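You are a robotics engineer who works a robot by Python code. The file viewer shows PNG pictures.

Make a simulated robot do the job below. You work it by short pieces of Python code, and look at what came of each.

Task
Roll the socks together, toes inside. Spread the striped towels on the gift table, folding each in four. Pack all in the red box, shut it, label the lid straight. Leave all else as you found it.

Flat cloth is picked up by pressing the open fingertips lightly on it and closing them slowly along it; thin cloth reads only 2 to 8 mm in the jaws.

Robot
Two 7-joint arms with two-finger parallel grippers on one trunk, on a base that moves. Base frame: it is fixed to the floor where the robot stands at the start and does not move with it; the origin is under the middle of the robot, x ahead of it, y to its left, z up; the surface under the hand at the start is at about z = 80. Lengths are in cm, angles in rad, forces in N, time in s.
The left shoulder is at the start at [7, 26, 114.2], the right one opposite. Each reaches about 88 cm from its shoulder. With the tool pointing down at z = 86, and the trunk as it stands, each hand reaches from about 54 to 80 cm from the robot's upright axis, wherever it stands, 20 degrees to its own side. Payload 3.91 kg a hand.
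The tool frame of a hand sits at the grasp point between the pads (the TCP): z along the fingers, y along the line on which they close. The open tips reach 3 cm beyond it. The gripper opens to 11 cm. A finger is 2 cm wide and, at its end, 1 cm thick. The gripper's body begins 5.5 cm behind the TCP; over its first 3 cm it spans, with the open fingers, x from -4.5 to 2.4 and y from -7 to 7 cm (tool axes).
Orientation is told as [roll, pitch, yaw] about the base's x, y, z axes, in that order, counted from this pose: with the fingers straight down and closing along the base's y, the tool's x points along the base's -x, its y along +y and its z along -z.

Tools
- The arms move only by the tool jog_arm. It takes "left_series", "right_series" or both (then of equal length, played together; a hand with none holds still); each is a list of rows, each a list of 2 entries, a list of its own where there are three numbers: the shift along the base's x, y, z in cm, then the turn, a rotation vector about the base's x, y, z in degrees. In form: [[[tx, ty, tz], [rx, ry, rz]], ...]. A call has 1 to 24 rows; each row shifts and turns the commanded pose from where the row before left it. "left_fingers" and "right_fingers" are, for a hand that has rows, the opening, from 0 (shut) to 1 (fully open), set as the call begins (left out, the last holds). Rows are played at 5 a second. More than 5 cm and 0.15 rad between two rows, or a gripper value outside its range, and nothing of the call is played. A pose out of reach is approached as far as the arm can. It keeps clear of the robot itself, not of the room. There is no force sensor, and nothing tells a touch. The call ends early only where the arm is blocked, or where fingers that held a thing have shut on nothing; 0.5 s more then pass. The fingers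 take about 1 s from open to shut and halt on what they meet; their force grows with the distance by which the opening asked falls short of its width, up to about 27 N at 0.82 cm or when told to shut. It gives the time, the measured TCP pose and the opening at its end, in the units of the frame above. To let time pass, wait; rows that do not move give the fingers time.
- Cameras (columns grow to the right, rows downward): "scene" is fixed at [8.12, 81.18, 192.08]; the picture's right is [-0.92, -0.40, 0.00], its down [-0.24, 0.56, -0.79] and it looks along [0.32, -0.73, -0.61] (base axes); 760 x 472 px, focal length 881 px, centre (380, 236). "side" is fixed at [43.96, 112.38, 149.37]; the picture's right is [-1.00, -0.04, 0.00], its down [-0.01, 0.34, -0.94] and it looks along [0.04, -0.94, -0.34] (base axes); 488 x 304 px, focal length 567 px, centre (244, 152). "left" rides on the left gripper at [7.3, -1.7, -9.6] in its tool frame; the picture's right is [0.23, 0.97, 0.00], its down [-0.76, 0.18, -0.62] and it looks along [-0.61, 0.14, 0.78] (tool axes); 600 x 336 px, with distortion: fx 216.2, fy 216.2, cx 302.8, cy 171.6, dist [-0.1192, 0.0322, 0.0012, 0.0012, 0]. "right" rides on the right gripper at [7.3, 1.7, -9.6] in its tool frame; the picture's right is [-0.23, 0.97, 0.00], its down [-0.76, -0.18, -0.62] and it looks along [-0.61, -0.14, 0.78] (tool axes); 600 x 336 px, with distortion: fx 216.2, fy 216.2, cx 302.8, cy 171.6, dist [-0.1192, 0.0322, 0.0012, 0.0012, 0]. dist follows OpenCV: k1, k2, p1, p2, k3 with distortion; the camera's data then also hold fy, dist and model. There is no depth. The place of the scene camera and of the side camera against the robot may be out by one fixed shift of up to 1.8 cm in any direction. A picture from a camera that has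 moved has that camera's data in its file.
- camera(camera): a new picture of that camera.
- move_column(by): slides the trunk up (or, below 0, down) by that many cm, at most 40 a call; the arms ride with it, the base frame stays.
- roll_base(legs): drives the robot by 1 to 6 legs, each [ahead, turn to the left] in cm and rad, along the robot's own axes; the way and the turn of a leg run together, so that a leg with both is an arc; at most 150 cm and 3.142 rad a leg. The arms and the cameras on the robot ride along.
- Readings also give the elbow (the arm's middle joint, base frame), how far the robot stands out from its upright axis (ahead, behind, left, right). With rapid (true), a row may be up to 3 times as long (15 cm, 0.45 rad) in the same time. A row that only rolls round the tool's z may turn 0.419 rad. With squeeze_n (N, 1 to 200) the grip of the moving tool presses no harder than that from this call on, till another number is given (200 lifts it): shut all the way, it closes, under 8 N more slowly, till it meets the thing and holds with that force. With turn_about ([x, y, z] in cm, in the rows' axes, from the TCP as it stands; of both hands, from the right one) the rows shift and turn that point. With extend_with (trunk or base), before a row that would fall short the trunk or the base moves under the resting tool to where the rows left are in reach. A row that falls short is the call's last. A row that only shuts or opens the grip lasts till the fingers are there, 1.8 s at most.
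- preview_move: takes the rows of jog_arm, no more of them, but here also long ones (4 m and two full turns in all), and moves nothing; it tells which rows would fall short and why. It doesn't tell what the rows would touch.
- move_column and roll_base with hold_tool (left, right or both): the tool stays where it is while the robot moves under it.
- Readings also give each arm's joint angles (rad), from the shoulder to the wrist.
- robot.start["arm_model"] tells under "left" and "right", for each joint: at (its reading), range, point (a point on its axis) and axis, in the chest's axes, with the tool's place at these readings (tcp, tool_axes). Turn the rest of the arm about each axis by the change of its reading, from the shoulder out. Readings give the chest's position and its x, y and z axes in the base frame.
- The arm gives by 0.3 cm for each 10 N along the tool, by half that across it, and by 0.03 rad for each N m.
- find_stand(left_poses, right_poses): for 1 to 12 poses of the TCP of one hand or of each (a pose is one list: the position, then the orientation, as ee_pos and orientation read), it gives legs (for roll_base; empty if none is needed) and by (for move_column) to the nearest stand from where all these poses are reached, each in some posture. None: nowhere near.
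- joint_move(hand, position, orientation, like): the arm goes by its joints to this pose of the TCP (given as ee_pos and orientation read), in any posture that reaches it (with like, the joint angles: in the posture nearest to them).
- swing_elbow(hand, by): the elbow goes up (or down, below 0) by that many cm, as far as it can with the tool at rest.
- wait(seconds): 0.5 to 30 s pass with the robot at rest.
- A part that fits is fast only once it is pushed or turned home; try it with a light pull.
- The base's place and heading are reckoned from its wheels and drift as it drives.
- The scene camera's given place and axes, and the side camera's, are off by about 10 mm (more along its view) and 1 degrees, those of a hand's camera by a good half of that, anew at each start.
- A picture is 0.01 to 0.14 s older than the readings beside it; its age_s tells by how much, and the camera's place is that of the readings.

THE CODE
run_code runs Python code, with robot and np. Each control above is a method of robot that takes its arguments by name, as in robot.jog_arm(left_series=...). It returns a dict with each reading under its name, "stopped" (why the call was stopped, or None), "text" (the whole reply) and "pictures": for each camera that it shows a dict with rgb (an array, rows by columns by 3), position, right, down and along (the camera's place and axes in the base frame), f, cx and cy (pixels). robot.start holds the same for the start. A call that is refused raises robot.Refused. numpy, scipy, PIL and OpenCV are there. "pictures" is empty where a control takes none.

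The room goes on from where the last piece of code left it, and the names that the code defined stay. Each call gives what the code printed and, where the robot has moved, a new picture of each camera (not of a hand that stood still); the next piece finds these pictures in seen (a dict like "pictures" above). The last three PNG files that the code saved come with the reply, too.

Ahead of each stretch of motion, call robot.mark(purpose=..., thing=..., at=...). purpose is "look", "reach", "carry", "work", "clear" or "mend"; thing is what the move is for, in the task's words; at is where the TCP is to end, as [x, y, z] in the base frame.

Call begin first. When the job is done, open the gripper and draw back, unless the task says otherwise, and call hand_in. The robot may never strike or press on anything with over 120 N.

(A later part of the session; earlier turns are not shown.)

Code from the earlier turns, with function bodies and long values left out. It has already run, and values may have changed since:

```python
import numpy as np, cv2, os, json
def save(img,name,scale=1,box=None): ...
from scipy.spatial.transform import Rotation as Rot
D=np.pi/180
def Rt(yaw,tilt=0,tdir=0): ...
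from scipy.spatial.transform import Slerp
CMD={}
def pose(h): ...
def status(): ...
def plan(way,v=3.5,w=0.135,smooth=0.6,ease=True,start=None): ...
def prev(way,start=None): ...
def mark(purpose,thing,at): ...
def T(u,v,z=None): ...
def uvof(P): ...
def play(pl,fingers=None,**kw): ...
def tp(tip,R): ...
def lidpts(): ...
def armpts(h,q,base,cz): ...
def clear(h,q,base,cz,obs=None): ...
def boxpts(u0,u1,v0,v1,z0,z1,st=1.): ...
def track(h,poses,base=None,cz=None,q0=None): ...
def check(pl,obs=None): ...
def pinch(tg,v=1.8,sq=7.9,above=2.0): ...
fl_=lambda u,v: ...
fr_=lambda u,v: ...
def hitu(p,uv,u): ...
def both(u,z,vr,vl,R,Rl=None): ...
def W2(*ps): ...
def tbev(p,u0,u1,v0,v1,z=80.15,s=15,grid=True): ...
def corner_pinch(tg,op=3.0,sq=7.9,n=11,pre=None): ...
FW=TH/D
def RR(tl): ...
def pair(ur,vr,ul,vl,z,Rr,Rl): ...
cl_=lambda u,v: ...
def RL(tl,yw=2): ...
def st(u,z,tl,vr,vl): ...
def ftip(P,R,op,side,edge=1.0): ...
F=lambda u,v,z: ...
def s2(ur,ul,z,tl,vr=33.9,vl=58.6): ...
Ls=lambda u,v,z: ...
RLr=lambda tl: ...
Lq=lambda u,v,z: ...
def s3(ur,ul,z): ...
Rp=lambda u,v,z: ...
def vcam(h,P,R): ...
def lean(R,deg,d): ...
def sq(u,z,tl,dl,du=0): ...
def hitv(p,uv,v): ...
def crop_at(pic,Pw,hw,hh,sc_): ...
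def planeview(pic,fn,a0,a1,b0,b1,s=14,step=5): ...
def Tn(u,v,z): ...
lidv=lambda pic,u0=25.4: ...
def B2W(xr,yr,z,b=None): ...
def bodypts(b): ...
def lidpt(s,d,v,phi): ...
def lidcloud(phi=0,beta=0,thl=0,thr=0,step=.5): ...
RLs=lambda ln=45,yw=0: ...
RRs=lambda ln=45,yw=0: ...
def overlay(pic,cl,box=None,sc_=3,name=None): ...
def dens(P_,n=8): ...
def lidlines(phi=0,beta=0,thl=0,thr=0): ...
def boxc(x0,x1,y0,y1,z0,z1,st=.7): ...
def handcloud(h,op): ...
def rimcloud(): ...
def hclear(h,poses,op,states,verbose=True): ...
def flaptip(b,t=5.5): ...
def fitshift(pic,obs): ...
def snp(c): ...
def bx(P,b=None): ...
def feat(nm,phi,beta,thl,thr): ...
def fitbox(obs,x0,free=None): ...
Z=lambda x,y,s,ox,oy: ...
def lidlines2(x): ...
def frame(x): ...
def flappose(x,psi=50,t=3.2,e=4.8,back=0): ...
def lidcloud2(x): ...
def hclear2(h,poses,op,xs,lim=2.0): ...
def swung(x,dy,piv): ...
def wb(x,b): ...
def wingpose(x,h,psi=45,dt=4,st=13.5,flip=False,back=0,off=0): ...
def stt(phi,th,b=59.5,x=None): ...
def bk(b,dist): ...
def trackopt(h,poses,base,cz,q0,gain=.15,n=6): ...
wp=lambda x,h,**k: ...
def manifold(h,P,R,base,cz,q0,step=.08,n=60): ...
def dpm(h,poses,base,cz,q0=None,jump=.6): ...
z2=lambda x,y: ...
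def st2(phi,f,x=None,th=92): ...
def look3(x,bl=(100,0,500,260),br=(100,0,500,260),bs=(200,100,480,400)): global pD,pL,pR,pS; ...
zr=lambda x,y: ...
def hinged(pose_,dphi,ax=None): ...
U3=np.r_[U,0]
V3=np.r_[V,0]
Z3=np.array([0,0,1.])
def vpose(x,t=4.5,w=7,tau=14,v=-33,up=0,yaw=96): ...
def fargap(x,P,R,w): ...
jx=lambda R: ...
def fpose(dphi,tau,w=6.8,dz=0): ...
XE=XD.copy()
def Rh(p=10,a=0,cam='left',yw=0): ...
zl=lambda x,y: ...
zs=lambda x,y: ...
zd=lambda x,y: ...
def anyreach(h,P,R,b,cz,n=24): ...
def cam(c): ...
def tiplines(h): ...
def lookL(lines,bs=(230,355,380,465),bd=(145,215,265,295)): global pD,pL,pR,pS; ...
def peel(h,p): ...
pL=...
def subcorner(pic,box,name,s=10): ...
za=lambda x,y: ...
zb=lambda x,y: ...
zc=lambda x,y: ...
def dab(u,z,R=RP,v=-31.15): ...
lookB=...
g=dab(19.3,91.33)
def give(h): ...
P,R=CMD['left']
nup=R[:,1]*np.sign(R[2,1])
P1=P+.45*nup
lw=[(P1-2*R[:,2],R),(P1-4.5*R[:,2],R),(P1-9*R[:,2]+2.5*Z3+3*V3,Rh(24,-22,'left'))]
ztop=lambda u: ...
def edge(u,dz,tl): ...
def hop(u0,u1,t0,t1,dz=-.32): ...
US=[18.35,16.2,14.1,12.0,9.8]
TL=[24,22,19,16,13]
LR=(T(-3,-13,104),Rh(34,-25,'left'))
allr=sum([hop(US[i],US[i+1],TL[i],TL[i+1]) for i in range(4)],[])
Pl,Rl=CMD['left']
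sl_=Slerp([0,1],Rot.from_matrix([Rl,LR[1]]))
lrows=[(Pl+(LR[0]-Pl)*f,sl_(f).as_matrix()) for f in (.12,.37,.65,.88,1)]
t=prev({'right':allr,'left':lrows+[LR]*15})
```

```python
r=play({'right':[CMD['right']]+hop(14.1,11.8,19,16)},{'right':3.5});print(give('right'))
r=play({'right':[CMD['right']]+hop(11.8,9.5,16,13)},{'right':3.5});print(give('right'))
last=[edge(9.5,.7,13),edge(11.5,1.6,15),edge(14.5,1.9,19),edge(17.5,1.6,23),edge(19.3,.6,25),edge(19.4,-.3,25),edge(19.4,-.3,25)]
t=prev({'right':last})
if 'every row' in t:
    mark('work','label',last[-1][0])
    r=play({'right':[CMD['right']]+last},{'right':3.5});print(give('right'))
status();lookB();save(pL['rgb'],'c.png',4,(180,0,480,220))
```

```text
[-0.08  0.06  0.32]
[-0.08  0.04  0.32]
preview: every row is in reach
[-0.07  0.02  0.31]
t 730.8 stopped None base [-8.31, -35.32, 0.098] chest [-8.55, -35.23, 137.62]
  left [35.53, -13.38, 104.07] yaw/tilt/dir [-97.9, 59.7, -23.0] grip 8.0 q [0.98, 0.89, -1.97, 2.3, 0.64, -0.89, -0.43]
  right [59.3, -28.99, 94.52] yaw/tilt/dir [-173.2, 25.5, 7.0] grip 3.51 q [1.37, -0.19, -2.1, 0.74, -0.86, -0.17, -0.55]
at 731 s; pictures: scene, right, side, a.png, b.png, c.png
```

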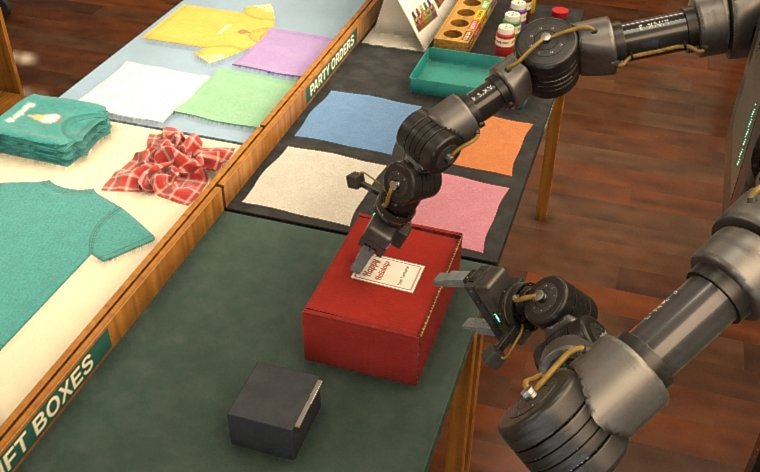

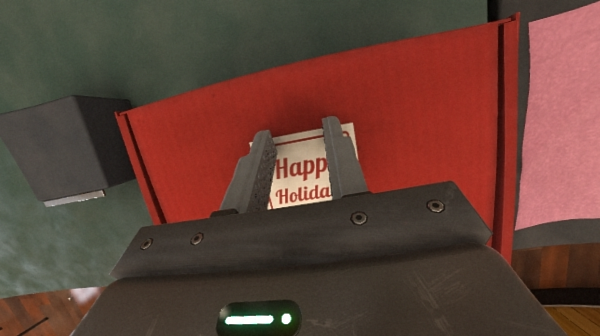

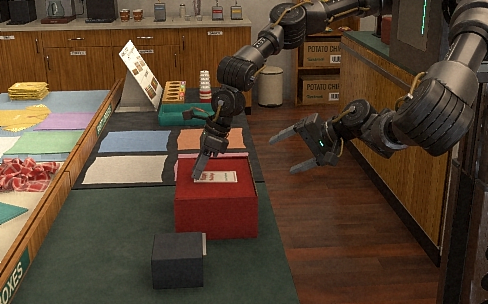

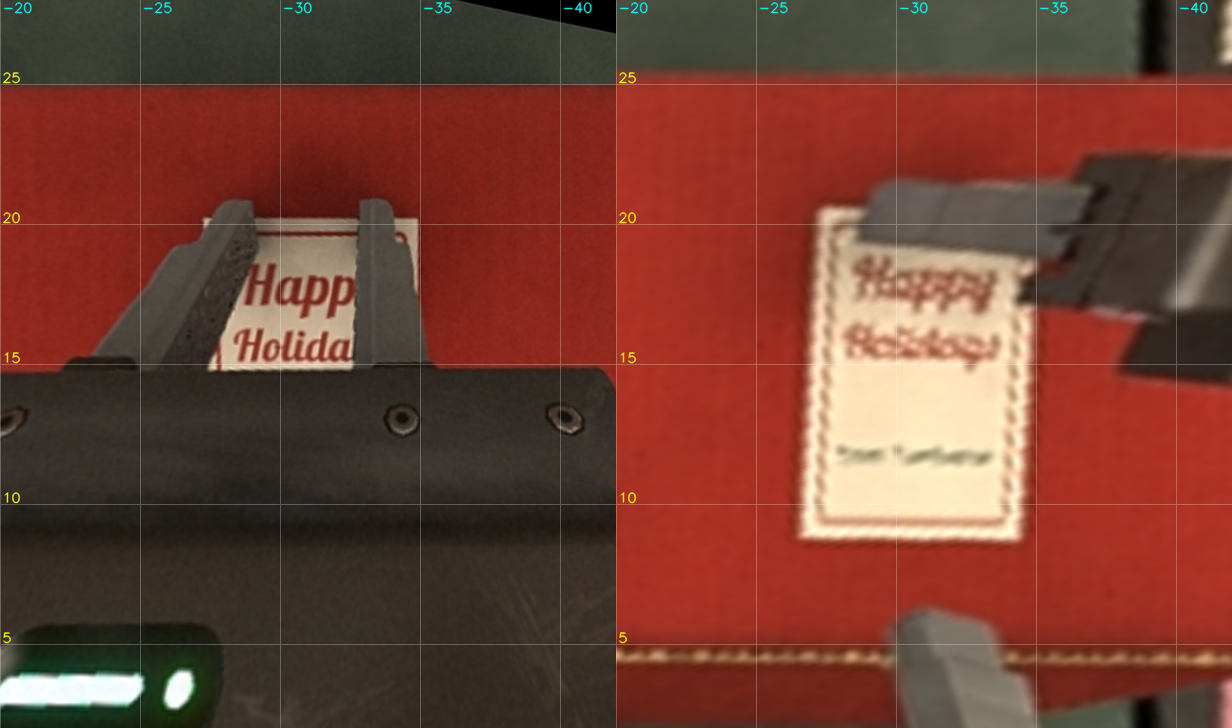

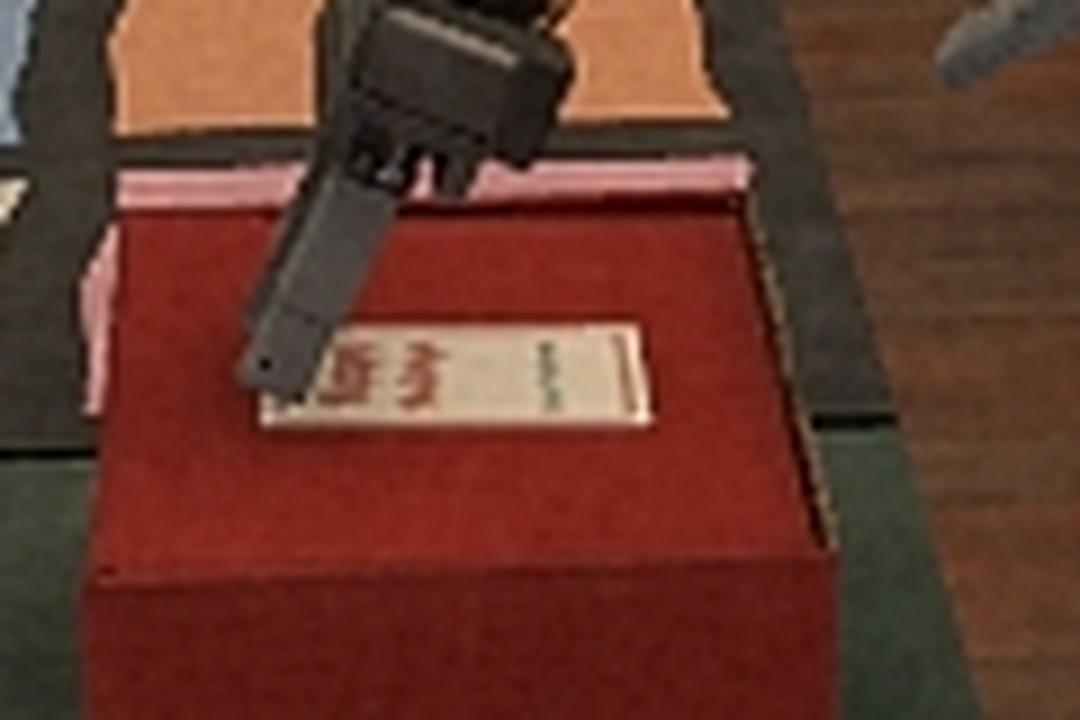

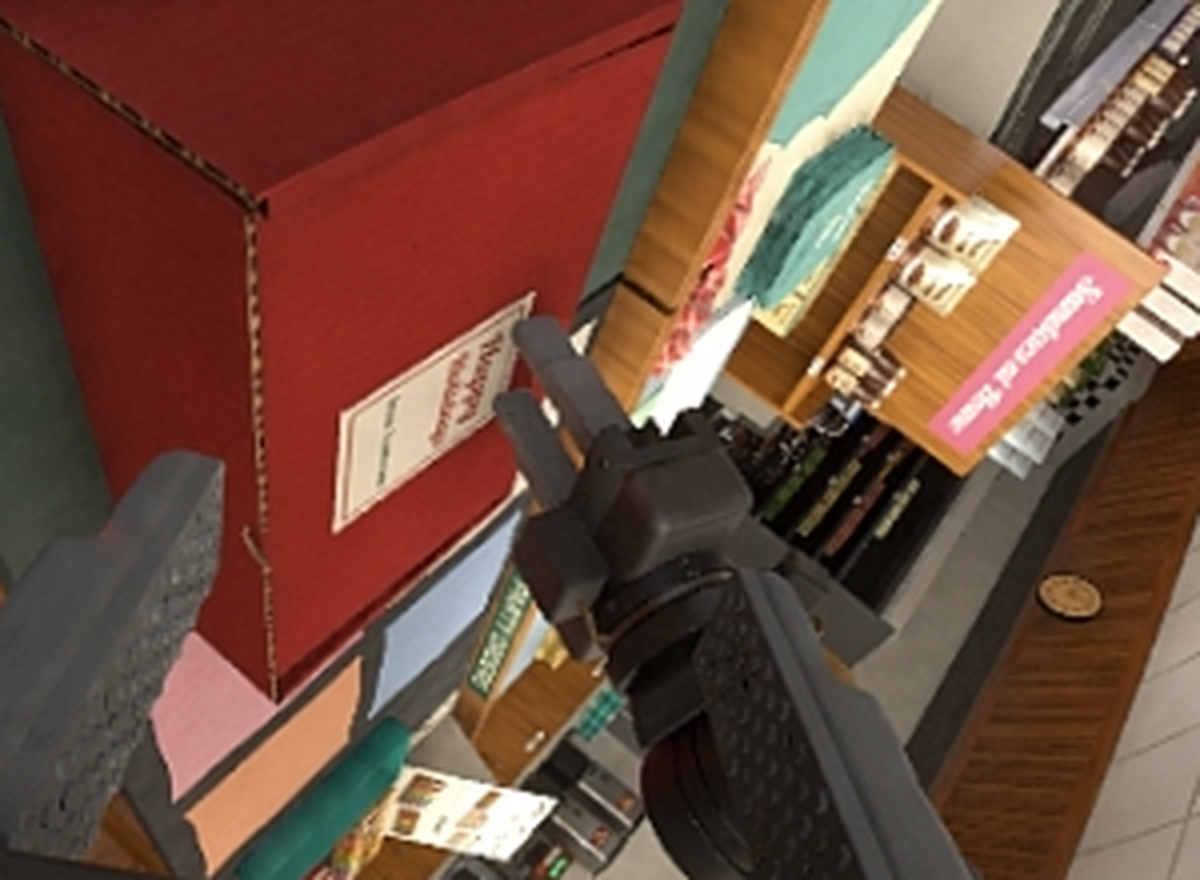

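```python
P,R=CMD['right']
RE=(T(5,-37,110),Rt(186,26,FW+8))
pl=plan({'right':[(P+2.5*Z3-.5*U3,R),RE]},[1.5,3.5],.12,.6)['right']
t=prev({'right':pl[1:]})
mark('clear','label',RE[0])
r=play({'right':pl[:4]},{'right':3.5})
r=play({'right':pl[3:]},{'right':11});status()
pL=snp('left');pS=snp('scene');pD=snp('side');pR=snp('right')
im=np.array(tbev(pR,1,29,-49,-13,91.15,30,grid=False));save(im,'a.png')
# label angle and place from the top view
m=((im[...,1].astype(int)>120)&(im[...,0]>140)&(im[...,2]>90)).astype(np.uint8)
m=cv2.morphologyEx(m,cv2.MORPH_CLOSE,np.ones((25,25),np.uint8));n,lab,stt_,cen=cv2.connectedComponentsWithStats(m)
k=lab[im.shape[0]//2,im.shape[1]//2];rr=cv2.minAreaRect(np.argwhere(lab==k)[:,::-1].astype(np.float32));print('label',np.round(np.array(rr[0])/30,2),np.round(np.array(rr[1])/30,2),round(rr[2],2))
m2=((im[...,0].astype(int)-im[...,1]>45)|(lab==k)).astype(np.uint8);m2=cv2.morphologyEx(m2,cv2.MORPH_CLOSE,np.ones((21,21),np.uint8))
cols=np.arange(150,950,20);rows=[np.argmax(m2[:,c]) for c in cols];print('box back edge slope deg',round(np.degrees(np.arctan(np.polyfit(cols,rows,1)[0])),2))
st0=robot.start['pictures']
save(np.vstack([st0['scene']['rgb'],pS['rgb']]),'b.png',1.5);save(np.vstack([st0['side']['rgb'],pD['rgb']]),'c.png',2)
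```

```text
preview: every row is in reach
t 734.0 stopped None base [-8.31, -35.32, 0.098] chest [-8.36, -35.25, 137.46]
  left [35.67, -13.39, 104.01] yaw/tilt/dir [-97.9, 59.6, -23.0] grip 8.0 q [0.99, 0.9, -1.97, 2.3, 0.64, -0.89, -0.42]
  right [45.95, -36.25, 109.99] yaw/tilt/dir [-173.5, 26.4, 14.0] grip 10.99 q [1.71, 0.19, -1.88, 1.89, -1.24, -0.42, 0.1]
label [18.13 14.28] [11.66  7.77] 89.78
box back edge slope deg 9.0
at 734 s; pictures: scene, right, side, a.png, b.png, c.png
```

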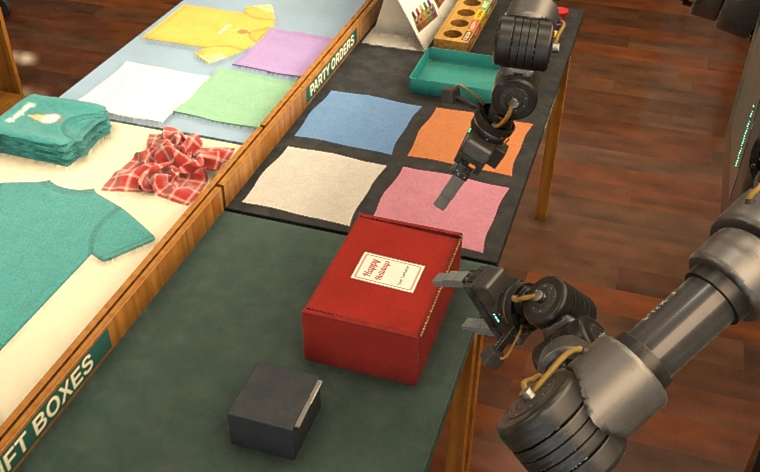

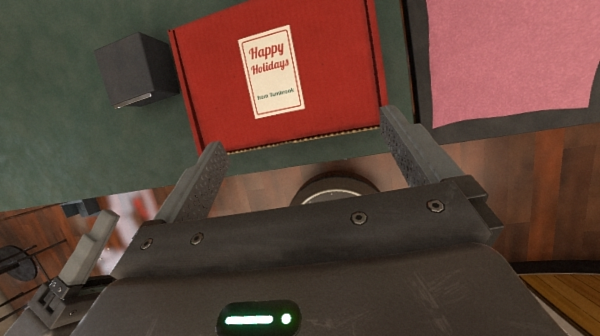

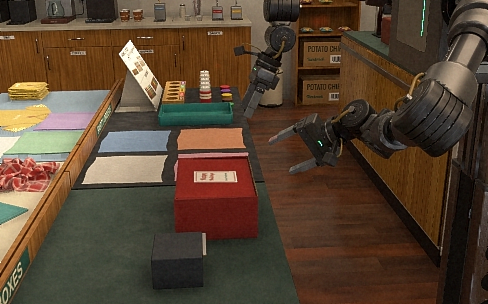

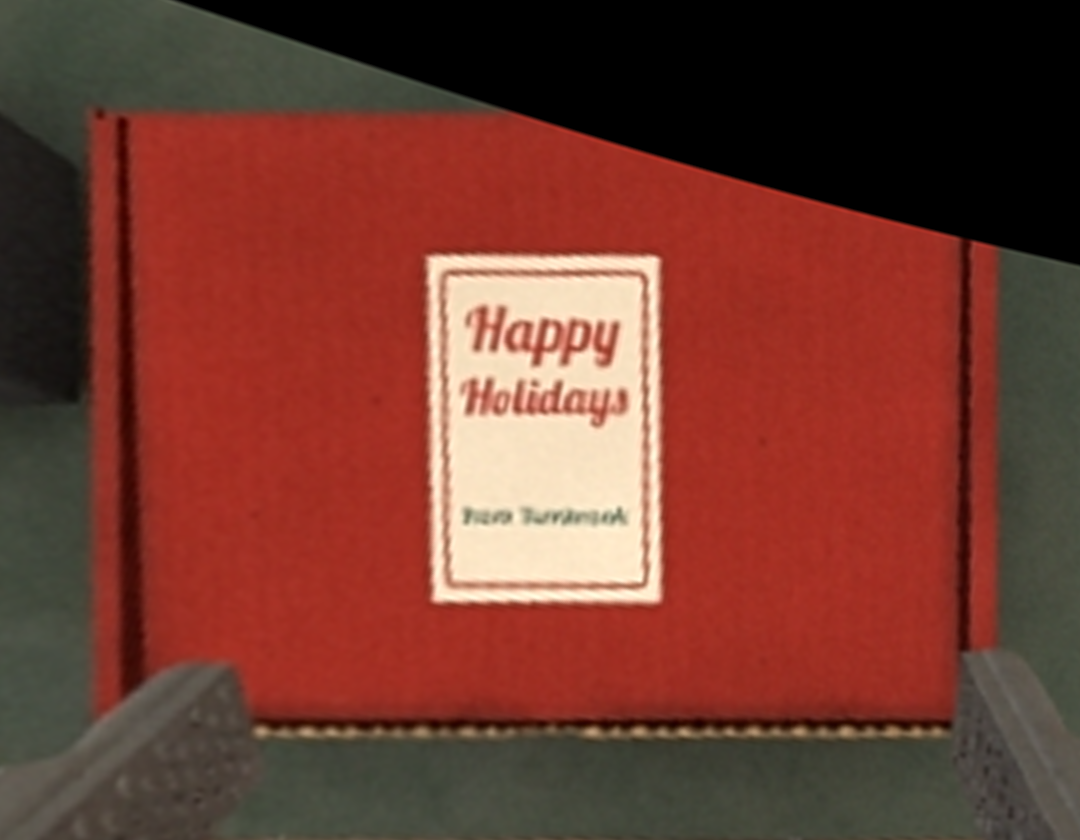

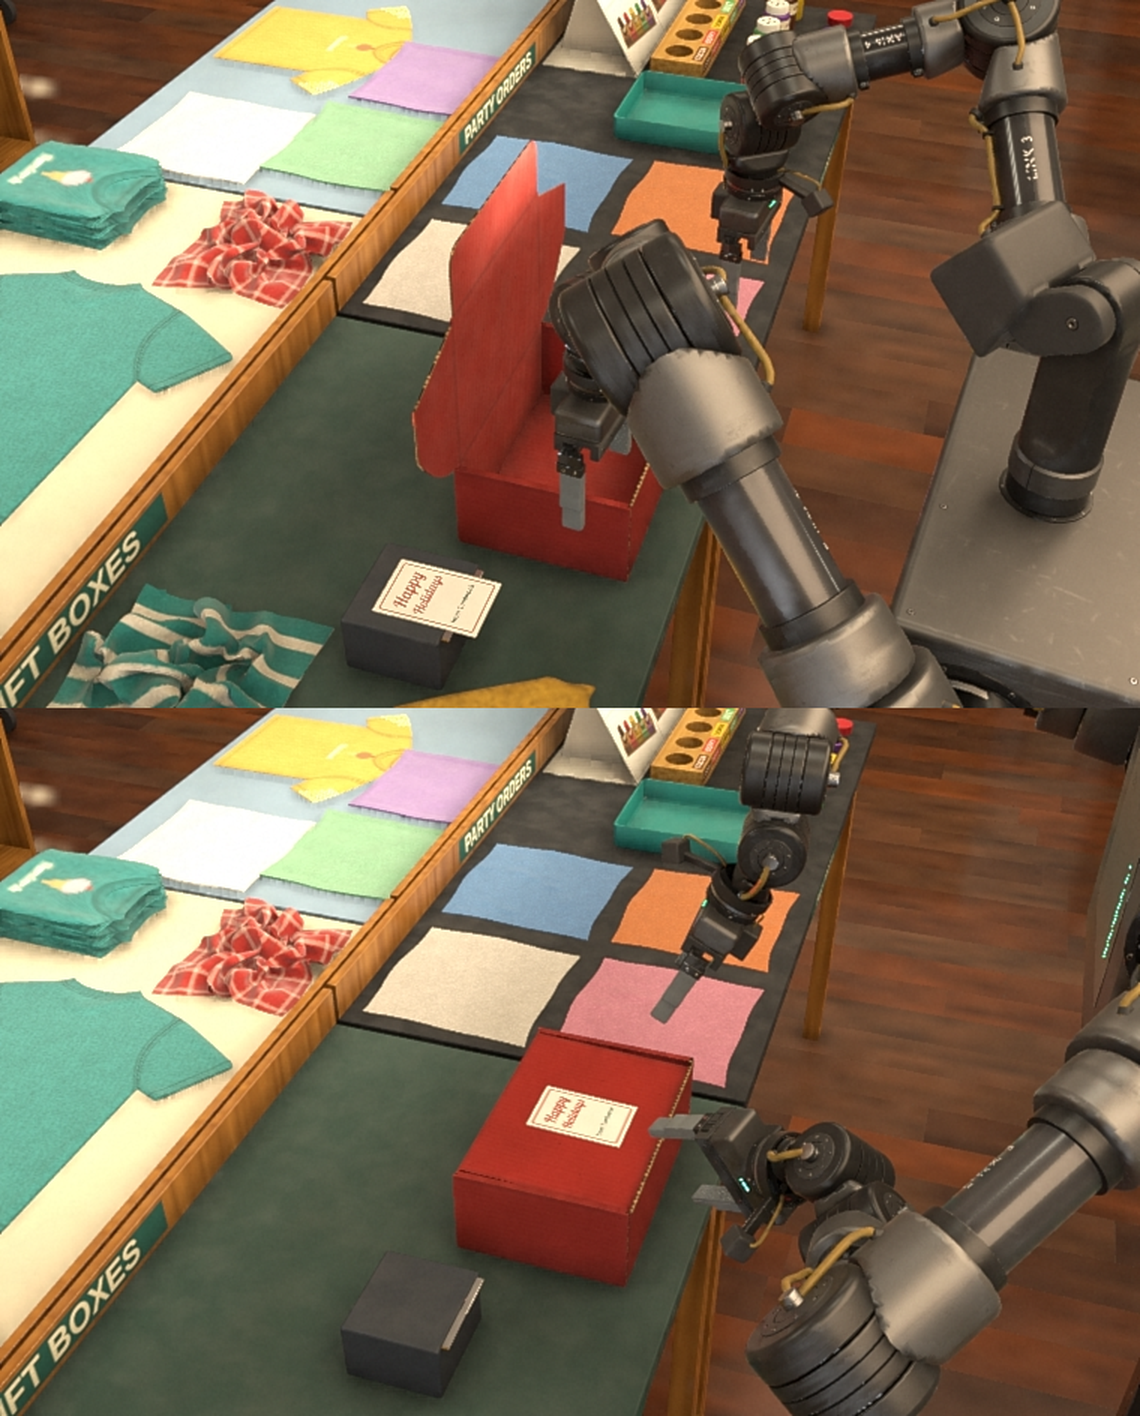

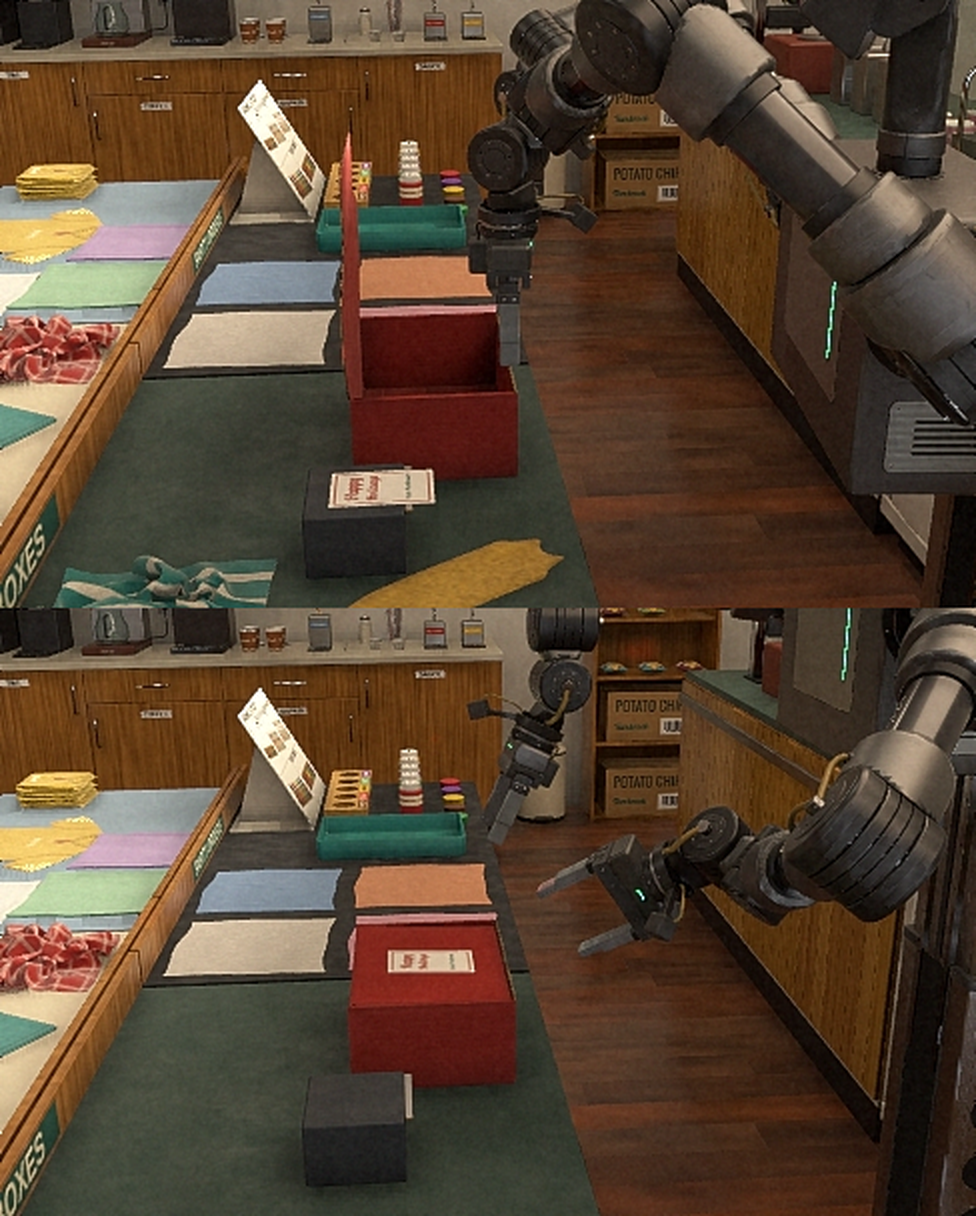

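```python
redm=(im[...,0].astype(int)-im[...,1]>45)
cols=np.r_[np.arange(280,480,10),np.arange(620,930,10)]
rows=[660+np.argmin(np.diff(im[660:726,c-4:c+5,0].astype(float).mean(1))) for c in cols]
print('lid front edge deg',round(np.degrees(np.arctan(np.polyfit(cols,rows,1)[0])),2),'at u',round(29-np.mean(rows)/30,2))
rws=np.arange(270,630,10)
cl_=[60+np.argmax(redm[r_,60:200]) for r_ in rws];cr_=[1040-np.argmax(redm[r_,1040:900:-1]) for r_ in rws]
print('side walls deg',[round(np.degrees(np.arctan(np.polyfit(rws,c,1)[0])),2) for c in (cl_,cr_)],'box centre',round((np.mean(cl_)+np.mean(cr_))/60,2),'label centre',round(rr[0][0]/30,2),'label deg',round(rr[2]-90,2))
```

```text
lid front edge deg 0.05 at u 5.05
side walls deg [np.float64(0.61), np.float64(0.04)] box centre 18.14 label centre 18.13 label deg -0.22
at 734 s; pictures: none, as the robot has not moved
```

Request:
hand_in()

```text
Handed in.
```

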